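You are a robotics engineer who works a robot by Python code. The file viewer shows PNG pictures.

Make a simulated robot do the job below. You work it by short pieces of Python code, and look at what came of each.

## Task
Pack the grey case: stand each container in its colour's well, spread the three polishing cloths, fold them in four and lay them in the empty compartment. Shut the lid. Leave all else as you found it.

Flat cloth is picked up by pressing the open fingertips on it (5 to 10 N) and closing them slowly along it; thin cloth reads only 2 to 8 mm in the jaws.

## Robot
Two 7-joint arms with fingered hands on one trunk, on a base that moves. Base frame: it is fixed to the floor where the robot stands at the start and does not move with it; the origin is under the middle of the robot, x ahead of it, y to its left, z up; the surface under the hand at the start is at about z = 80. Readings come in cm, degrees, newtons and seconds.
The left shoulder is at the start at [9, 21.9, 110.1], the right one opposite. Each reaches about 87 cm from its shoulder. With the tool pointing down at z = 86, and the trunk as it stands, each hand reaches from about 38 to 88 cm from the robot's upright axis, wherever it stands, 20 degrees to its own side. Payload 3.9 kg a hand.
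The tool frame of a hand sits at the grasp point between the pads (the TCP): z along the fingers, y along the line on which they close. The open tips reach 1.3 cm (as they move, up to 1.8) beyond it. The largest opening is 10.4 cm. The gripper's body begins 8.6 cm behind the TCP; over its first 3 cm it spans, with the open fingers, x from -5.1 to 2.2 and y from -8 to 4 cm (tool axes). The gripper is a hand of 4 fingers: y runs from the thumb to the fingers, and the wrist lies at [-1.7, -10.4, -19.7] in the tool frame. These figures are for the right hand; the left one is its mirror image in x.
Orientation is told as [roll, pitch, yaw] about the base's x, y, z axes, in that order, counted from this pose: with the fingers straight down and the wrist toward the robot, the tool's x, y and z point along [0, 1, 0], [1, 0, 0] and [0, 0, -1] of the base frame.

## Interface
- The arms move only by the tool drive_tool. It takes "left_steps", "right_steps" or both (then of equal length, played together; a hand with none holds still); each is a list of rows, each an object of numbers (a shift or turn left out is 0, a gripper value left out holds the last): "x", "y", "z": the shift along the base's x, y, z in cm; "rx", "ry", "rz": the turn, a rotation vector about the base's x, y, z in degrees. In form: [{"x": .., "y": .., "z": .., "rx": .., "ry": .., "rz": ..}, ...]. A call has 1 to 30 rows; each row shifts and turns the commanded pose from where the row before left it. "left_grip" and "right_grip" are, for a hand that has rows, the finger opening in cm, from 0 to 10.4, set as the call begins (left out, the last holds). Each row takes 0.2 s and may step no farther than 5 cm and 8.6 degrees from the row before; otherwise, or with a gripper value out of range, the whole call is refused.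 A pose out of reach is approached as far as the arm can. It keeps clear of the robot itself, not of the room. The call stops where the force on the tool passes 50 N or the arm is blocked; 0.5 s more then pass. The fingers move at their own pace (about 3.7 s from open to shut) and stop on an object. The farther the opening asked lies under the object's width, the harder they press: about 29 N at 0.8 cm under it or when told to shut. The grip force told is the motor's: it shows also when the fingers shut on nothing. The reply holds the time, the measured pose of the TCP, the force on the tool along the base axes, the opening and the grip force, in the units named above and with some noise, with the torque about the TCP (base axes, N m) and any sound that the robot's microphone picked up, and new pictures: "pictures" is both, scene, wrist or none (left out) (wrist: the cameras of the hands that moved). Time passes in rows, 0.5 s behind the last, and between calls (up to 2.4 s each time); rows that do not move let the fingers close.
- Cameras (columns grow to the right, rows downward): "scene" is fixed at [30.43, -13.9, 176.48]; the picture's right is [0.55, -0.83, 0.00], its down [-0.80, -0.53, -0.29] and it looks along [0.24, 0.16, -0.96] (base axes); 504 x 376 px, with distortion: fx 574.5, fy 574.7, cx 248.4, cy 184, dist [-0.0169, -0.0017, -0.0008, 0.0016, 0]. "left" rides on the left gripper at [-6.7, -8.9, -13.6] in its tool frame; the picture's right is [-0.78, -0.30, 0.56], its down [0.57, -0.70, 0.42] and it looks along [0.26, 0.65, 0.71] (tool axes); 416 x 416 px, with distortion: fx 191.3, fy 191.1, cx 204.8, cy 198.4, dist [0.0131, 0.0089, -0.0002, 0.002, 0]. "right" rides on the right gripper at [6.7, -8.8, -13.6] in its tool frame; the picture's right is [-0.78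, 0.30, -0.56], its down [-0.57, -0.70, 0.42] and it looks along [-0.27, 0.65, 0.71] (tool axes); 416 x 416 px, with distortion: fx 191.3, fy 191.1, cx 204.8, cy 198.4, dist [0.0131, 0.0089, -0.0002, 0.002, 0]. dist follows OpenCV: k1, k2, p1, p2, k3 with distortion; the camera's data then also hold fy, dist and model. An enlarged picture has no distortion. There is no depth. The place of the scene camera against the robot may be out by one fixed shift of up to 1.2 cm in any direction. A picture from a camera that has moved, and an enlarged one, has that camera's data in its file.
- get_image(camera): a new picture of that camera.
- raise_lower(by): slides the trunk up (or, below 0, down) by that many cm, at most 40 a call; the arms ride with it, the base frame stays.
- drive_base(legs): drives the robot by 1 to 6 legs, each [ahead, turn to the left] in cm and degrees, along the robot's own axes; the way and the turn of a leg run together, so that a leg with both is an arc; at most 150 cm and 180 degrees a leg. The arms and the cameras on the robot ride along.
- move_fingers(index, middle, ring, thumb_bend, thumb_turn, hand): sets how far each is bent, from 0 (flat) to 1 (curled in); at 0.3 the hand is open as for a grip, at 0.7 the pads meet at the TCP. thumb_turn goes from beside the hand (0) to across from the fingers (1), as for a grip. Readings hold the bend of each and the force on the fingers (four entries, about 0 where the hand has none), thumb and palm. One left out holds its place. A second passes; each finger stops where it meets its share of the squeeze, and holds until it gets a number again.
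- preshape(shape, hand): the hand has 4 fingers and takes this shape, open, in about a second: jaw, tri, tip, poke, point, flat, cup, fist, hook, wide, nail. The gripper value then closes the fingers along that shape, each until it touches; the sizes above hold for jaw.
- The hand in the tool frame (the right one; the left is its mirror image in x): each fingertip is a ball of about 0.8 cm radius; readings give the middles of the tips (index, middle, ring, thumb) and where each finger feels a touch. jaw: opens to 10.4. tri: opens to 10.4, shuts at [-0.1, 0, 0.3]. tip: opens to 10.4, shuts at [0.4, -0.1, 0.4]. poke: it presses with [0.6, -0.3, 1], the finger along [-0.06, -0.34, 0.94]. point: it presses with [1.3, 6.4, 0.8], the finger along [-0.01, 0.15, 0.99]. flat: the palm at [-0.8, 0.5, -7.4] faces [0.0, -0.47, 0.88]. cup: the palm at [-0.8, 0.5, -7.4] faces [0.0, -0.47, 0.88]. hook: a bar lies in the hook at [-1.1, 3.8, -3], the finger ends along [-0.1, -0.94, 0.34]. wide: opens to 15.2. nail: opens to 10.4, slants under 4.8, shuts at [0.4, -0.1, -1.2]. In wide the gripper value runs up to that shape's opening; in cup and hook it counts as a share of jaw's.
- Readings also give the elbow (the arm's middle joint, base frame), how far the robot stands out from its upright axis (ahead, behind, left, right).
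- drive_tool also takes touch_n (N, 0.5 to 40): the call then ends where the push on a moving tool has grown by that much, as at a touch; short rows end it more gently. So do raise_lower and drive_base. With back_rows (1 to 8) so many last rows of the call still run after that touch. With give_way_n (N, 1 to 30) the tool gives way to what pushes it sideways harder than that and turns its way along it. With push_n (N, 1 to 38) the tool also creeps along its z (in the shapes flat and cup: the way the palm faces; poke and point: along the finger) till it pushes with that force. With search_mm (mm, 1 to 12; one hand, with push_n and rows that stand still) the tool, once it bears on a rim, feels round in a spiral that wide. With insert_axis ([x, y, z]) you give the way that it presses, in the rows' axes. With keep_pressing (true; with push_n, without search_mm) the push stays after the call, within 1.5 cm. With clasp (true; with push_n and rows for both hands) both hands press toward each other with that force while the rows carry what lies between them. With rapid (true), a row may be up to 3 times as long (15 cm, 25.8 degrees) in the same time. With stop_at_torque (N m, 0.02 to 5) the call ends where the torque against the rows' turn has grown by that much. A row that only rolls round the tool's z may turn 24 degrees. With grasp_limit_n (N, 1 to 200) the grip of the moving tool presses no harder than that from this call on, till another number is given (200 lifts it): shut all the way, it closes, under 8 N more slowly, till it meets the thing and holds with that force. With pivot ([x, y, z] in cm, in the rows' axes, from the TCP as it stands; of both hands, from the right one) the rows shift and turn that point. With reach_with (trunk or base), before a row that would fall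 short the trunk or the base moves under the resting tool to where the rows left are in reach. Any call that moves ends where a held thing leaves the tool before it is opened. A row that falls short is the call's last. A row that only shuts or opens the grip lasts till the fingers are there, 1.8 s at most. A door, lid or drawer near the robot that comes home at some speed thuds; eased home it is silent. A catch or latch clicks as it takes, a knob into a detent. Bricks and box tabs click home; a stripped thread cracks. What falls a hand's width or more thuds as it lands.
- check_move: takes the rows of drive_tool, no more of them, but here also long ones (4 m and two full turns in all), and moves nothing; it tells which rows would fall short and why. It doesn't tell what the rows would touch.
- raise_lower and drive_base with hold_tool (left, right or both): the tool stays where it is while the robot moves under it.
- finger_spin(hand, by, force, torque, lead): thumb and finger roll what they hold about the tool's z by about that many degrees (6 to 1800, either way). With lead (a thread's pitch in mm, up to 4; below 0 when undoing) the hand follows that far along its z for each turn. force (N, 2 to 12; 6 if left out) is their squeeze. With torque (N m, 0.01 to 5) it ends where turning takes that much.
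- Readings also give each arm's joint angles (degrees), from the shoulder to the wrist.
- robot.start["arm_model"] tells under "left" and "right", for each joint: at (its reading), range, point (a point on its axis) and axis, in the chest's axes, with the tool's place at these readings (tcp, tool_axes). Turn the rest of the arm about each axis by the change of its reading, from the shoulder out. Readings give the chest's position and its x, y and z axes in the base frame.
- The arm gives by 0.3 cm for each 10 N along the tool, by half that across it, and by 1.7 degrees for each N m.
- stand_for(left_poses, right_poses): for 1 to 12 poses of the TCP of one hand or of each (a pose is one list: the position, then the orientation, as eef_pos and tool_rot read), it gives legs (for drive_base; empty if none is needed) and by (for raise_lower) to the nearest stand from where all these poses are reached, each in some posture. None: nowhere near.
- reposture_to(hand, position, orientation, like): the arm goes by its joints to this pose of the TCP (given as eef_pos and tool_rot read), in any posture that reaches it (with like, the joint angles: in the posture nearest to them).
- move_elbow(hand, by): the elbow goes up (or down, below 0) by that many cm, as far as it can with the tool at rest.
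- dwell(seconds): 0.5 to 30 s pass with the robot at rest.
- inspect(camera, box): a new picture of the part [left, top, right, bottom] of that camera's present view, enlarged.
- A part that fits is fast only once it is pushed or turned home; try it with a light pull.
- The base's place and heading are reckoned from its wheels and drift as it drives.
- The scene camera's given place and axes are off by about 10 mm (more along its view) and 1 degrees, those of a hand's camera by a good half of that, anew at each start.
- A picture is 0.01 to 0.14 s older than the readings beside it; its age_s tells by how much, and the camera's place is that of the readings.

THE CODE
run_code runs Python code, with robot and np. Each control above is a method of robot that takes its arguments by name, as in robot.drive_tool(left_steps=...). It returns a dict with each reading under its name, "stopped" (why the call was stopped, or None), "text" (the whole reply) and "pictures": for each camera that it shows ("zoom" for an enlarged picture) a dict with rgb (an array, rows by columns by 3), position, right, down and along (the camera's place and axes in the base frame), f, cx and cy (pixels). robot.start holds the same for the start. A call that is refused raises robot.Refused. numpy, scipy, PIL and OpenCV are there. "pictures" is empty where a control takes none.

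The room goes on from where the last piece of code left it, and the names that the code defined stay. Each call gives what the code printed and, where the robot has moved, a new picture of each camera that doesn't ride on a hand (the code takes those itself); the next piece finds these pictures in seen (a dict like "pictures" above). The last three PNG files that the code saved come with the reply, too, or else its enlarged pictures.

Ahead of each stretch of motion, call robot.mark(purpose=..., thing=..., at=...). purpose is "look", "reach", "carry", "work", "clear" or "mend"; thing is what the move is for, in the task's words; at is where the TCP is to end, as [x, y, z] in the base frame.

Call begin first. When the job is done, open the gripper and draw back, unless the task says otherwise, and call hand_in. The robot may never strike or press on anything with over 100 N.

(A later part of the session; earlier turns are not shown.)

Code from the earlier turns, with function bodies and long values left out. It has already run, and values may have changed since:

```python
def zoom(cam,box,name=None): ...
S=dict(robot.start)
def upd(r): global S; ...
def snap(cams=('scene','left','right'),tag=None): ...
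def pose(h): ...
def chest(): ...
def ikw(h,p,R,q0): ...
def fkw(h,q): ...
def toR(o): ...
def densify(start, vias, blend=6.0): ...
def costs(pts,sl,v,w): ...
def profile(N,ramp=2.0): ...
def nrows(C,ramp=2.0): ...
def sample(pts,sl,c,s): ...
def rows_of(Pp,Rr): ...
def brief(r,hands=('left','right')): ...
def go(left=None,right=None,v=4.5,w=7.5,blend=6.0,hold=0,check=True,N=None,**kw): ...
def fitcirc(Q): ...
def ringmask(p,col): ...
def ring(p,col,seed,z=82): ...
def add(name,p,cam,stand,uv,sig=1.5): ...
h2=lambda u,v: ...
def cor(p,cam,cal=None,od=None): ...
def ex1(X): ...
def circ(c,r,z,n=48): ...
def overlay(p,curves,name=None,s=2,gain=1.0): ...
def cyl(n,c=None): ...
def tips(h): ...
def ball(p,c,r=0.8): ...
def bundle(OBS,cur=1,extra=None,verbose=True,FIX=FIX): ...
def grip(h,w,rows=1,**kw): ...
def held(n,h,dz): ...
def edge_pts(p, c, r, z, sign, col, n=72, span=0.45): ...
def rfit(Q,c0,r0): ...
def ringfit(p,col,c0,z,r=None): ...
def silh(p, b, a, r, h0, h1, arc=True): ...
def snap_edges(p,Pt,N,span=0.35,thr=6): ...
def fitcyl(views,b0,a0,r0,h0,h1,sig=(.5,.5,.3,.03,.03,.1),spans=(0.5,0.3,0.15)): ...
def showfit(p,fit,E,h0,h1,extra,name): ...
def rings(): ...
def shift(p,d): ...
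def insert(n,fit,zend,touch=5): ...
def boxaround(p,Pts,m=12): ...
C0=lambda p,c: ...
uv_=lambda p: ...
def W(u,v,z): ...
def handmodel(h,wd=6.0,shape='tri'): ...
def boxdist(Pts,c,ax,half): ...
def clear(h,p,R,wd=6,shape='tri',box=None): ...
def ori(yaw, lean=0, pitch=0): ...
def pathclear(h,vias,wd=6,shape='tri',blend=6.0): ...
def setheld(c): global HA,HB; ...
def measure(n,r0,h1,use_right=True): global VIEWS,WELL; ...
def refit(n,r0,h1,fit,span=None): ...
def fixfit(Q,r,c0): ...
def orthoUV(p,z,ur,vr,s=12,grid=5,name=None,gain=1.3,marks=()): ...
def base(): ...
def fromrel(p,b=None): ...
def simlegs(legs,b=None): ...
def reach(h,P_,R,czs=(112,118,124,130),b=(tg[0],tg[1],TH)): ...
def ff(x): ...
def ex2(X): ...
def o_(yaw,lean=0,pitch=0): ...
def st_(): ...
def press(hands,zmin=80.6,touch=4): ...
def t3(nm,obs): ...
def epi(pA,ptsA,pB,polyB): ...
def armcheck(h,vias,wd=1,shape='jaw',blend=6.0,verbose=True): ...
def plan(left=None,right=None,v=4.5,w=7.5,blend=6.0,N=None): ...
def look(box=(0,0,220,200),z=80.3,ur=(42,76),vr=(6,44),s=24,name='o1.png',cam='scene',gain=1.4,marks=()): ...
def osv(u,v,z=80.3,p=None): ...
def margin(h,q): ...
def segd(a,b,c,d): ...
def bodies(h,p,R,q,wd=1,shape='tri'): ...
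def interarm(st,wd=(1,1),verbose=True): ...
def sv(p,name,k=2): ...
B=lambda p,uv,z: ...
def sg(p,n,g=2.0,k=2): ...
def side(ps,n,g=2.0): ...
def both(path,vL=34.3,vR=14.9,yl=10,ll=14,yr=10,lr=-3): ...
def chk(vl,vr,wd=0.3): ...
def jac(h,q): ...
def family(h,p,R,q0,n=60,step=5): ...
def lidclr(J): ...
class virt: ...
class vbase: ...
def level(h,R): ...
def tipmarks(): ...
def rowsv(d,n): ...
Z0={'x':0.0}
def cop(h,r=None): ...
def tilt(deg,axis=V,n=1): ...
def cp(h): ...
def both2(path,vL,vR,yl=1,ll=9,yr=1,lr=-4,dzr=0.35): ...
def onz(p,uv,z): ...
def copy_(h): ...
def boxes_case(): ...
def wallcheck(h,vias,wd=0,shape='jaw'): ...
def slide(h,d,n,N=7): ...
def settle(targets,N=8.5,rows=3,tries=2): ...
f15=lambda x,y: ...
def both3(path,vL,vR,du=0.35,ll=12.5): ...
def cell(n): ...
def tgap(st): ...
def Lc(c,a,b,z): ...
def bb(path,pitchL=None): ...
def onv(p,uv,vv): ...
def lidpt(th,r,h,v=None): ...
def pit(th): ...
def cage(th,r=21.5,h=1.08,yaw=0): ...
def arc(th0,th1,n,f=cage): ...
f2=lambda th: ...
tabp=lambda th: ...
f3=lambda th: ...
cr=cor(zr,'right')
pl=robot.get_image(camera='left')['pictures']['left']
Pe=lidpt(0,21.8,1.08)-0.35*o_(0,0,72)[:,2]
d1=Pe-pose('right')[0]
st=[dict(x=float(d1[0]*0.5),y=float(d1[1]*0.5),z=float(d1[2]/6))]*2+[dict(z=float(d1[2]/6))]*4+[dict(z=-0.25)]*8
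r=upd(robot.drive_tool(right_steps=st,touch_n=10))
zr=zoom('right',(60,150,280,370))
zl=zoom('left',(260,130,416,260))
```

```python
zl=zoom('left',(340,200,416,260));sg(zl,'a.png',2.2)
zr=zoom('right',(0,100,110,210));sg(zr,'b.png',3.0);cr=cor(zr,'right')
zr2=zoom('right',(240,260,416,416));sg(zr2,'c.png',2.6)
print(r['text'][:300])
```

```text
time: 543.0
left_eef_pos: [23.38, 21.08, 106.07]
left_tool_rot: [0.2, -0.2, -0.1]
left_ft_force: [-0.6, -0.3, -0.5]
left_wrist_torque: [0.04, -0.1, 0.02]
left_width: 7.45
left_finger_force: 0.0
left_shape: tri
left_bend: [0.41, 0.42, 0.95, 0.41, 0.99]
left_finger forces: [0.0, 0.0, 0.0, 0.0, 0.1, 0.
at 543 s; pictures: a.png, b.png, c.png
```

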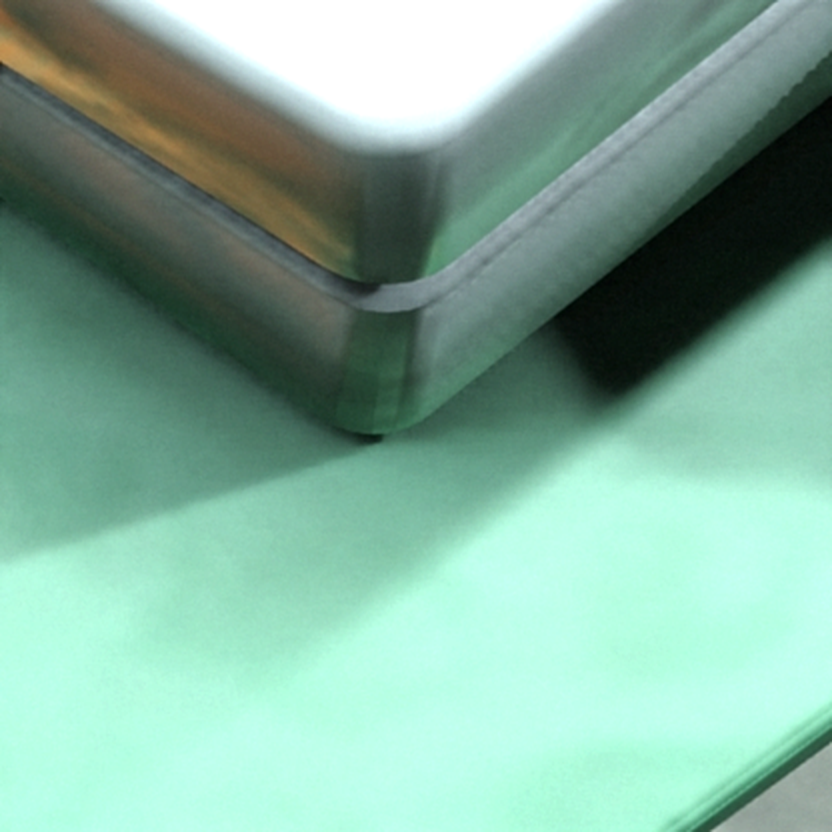

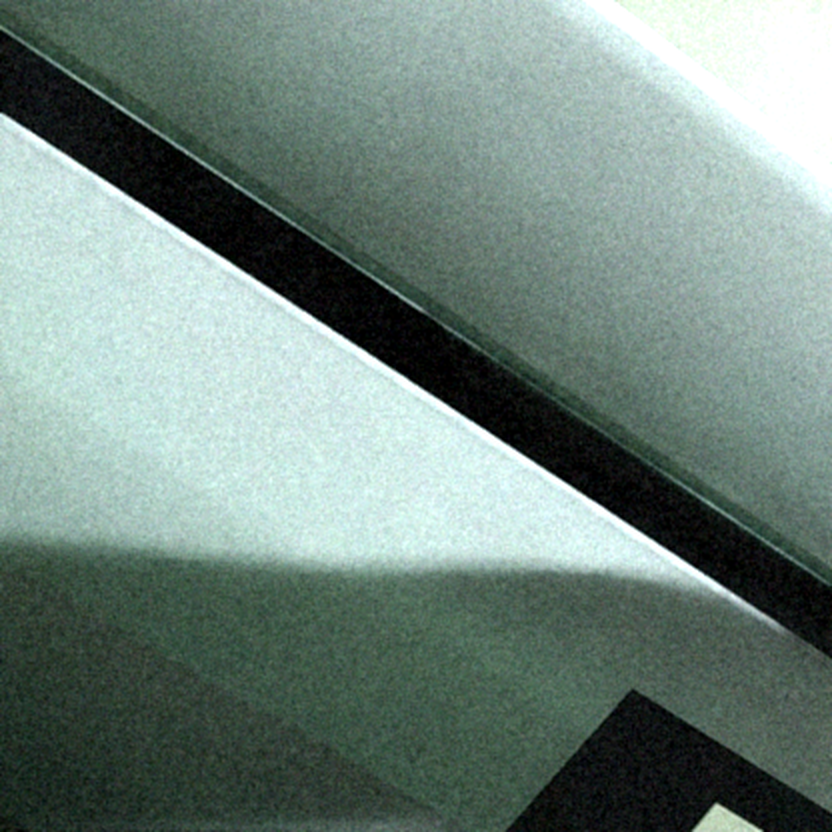

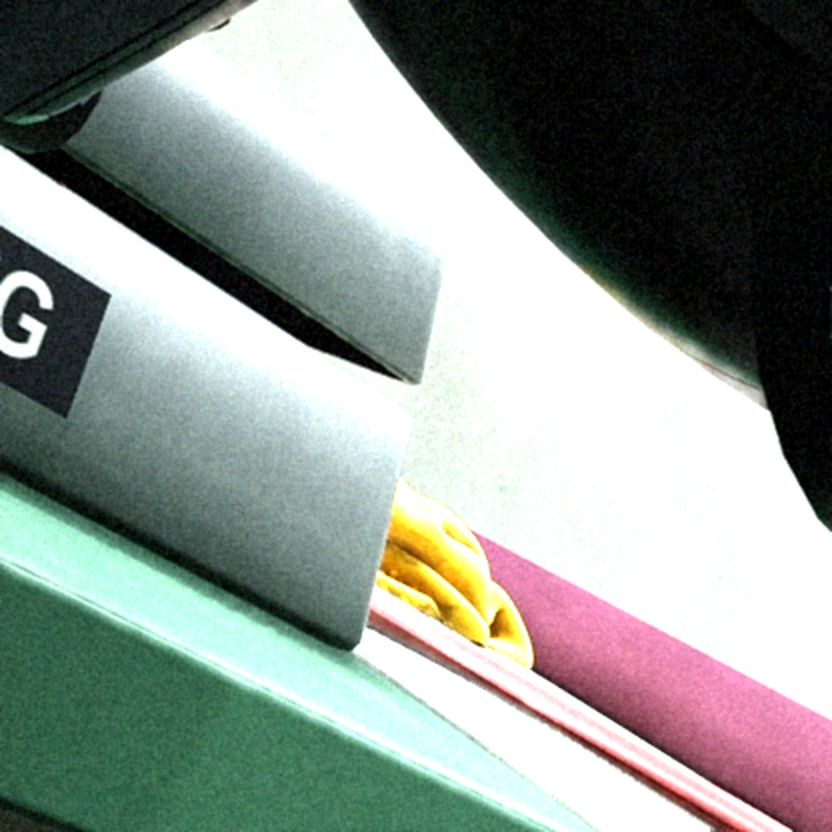

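```python
r=upd(robot.drive_tool(right_steps=[dict(z=-0.15)]*16,touch_n=20));brief(r,['right']);print(uv_(pose('right')[0]),S['right_finger forces'],S['right_fingertips'])
print([l for l in r['text'].split('\n') if any(k in l.lower() for k in('sound','click','thud','hear','micro'))]);print([k for k in r if k not in S or 'sound' in k])
zr=zoom('right',(60,150,280,370));sg(zr,'a.png',2.6)
zl=zoom('left',(260,130,416,260));sg(zl,'b.png',2.0)
```

```text
t 546.3 stopped: stopped in row 14 (right hand): the force on the tool changed by as much as was asked; the commanded pose now lies on the row's line, as far along as the tool got
  right [25.51, -14.26, 86.19] [0.6, -71.3, 9.3] F [1.2, -1.6, 18.6] w 1.48 g 0.0 ff [11.2, 9.5, 0.0, 0.0, 0.1, 0.0] q [-1, 32, -76, 50, -86, -104, 161]
  > right joints allow a turn about the tool's z of: [10.0, -270.0]
  > heard: click
  > stops so far: 2
  > stopped in row 14 (right hand): the force on the tool changed by as much as was asked; the commanded pose now lies on the row's line, as far along as the tool got
[ 22.58 -18.55  86.19] [11.2, 9.5, 0.0, 0.0, 0.1, 0.0] [[0.78, 1.46, 0.43], [-1.09, 1.46, 0.42], [-2.98, -0.68, -5.42], [-0.06, -1.55, 0.35]]
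['heard: click']
[]
at 546 s; pictures: scene, a.png, b.png
```

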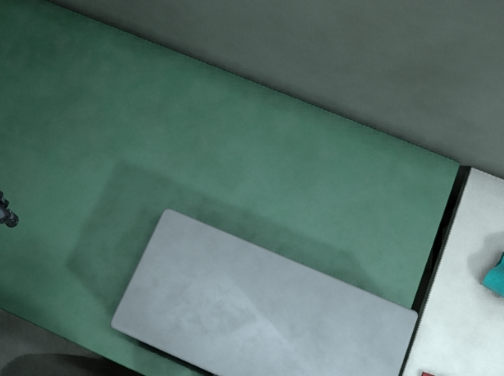

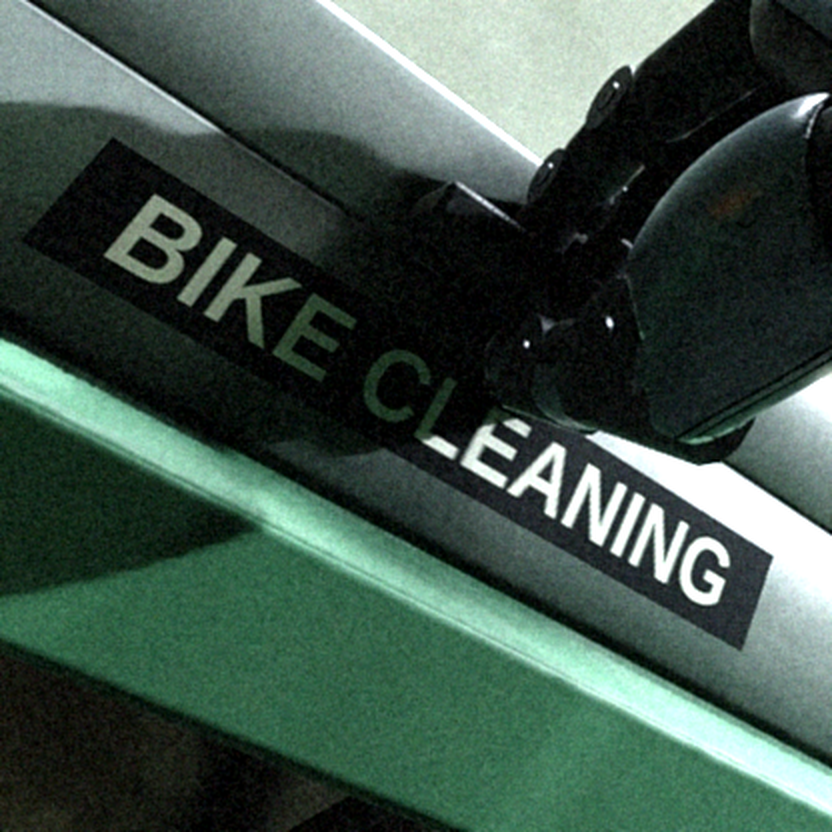

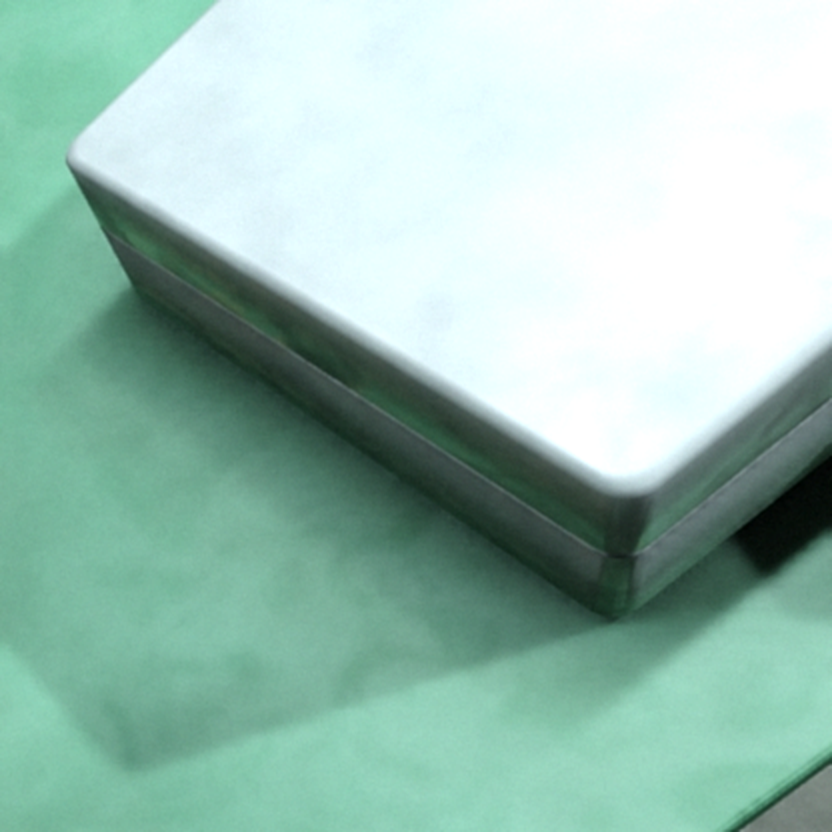

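```python
r=upd(robot.drive_tool(right_steps=[dict(z=0.3)]*3+[Z0]));brief(r,['right']);print(uv_(pose('right')[0]),S['right_finger forces'])
if S['right_ft_force'][2]>2.5:
    r=upd(robot.drive_tool(right_steps=[dict(z=0.2)]*2+[Z0]));brief(r,['right']);print(uv_(pose('right')[0]),S['right_finger forces'])
r=upd(robot.drive_tool(right_steps=[dict(z=0.08)]*12,touch_n=2.5));brief(r,['right']);print(uv_(pose('right')[0]),S['right_finger forces'])
zr=zoom('right',(60,150,280,370));sg(zr,'a.png',2.6)
```

```text
t 547.6 stopped: None
  right [25.7, -14.23, 86.6] [0.0, -69.9, 10.0] F [1.0, 0.5, 3.4] w 1.48 g 0.1 ff [1.1, 2.6, 0.0, 0.0, 0.0, 0.0] q [-2, 34, -76, 54, -86, -103, 159]
  > right joints allow a turn about the tool's z of: [10.0, -280.0]
  > stops so far: 2
[ 22.77 -18.56  86.6 ] [1.1, 2.6, 0.0, 0.0, 0.0, 0.0]
t 548.8 stopped: None
  right [25.53, -14.32, 86.88] [-0.4, -69.6, 10.4] F [-1.0, 0.3, -1.9] w 1.67 g 0.0 ff [1.1, 0.0, 0.0, 0.1, 0.9, 0.1] q [-2, 35, -76, 56, -86, -103, 158]
  > right joints allow a turn about the tool's z of: [20.0, -280.0]
  > stops so far: 2
[ 22.59 -18.61  86.88] [1.1, 0.0, 0.0, 0.1, 0.9, 0.1]
t 550.1 stopped: stopped in row 4 (right hand): the force on the tool changed by as much as was asked; the commanded pose now lies on the row's line, as far along as the tool got
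  right [25.46, -14.31, 86.96] [-0.5, -69.6, 10.5] F [-1.3, 0.1, -2.7] w 1.52 g 0.2 ff [1.8, 0.0, 0.1, 0.0, 1.9, 0.1] q [-2, 35, -76, 56, -86, -103, 158]
  > right joints allow a turn about the tool's z of: [20.0, -280.0]
  > stops so far: 2
  > stopped in row 4 (right hand): the force on the tool changed by as much as was asked; the commanded pose now lies on the row's line, as far along as the tool got
[ 22.52 -18.59  86.96] [1.8, 0.0, 0.1, 0.0, 1.9, 0.1]
at 550 s; pictures: scene, a.png
```

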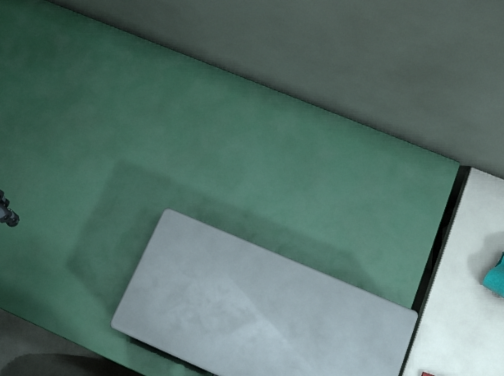

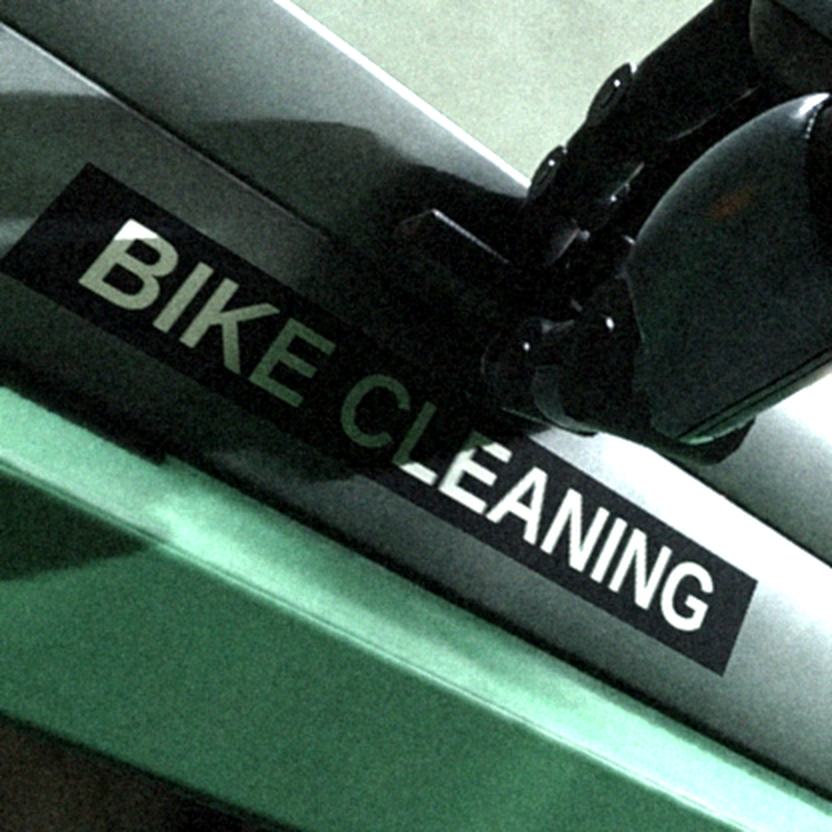

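```python
vr=[(W(21.6,-18.6,86.7),o_(0,0,69),0.5),(W(18.5,-18.8,87),o_(0,0,66),2),(W(17,-24,99),o_(0,0,45))]
chk(None,vr,3)
robot.mark(purpose='clear',thing='lid',at=vr[-1][0].round(1).tolist())
r=go(right=vr[:2],v=1.5,right_grip=2.2)
r=go(right=vr[2:],right_grip=8.0,hold=2);st_()
P=snap();sg(P['left'],'a.png',1.6);sg(P['right'],'b.png',1.7)
```

```text
right {'case': (1.4, [22.0, -19.0, 87.0]), 'table': (0.6, [22.0, -19.0, 87.0])} ikerr 13.59 q [-48, 39, -36, 117, -80, -75, 148] elbow [-19. -43. 124.]
rows 6 interarm 29.1
every row is in reach
t 551.4 stopped: None
  right [21.68, -15.21, 87.08] [-0.1, -66.1, 10.6] F [-0.1, -0.5, -0.2] w 2.09 g 0.1 ff [0.1, 0.0, 0.0, 0.0, 0.1, 0.1] q [-6, 38, -78, 62, -87, -104, 155]
  > right joints allow a turn about the tool's z of: [20.0, -260.0]
  > stops so far: 2
t 552.9 stopped: None
  right [20.95, -20.63, 98.98] [0.1, -44.9, 10.1] F [-0.4, -0.1, -0.7] w 8.13 g 0.1 ff [0.0, 0.0, 0.0, 0.0, 0.0, 0.1] q [-14, 75, -77, 115, -76, -92, 142]
  > right joints allow a turn about the tool's z of: [140.0, -120.0]
  > stops so far: 2
L [ 26.86  16.62 106.04] elbow [ -4.78  45.14 137.3 ] | R [ 16.97 -24.01  98.98] elbow [ 1.0000e-02 -4.9080e+01  1.3009e+02] chest 139.8
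at 553 s; pictures: scene, a.png, b.png
```

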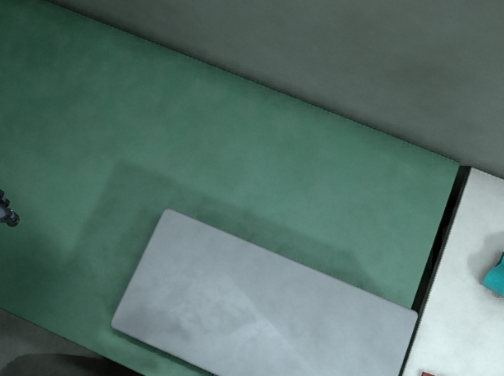

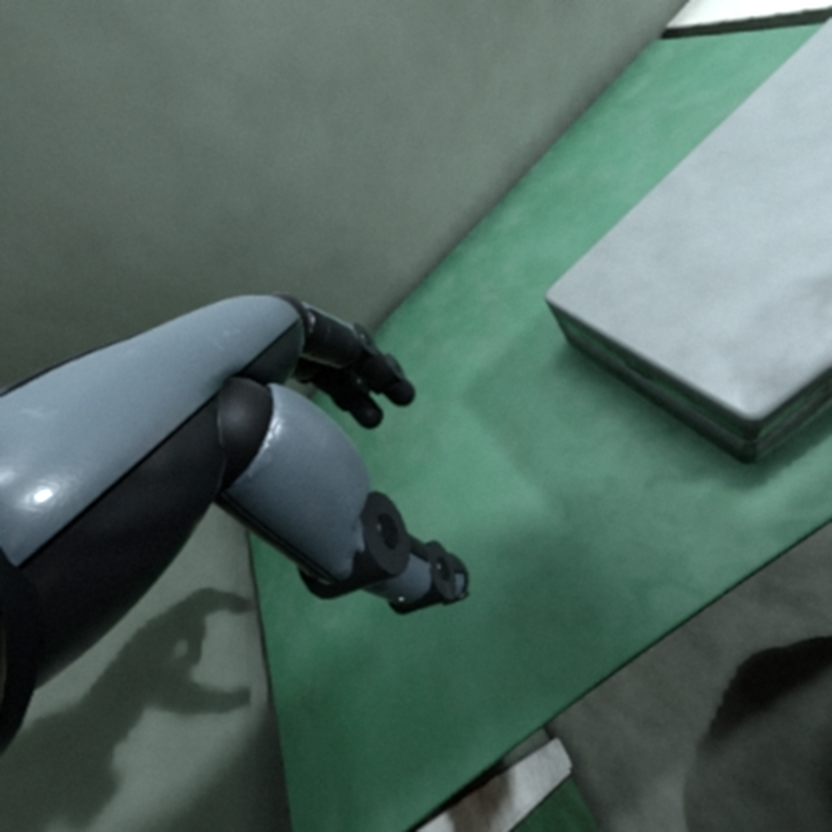

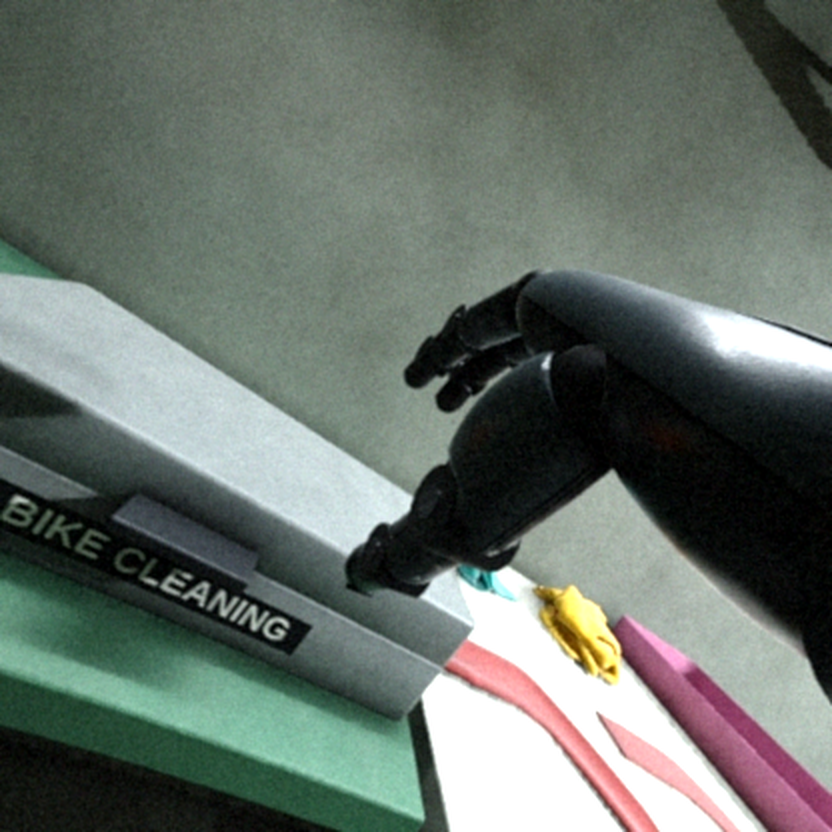

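Request:
hand_in()

```text
Handed in.
```

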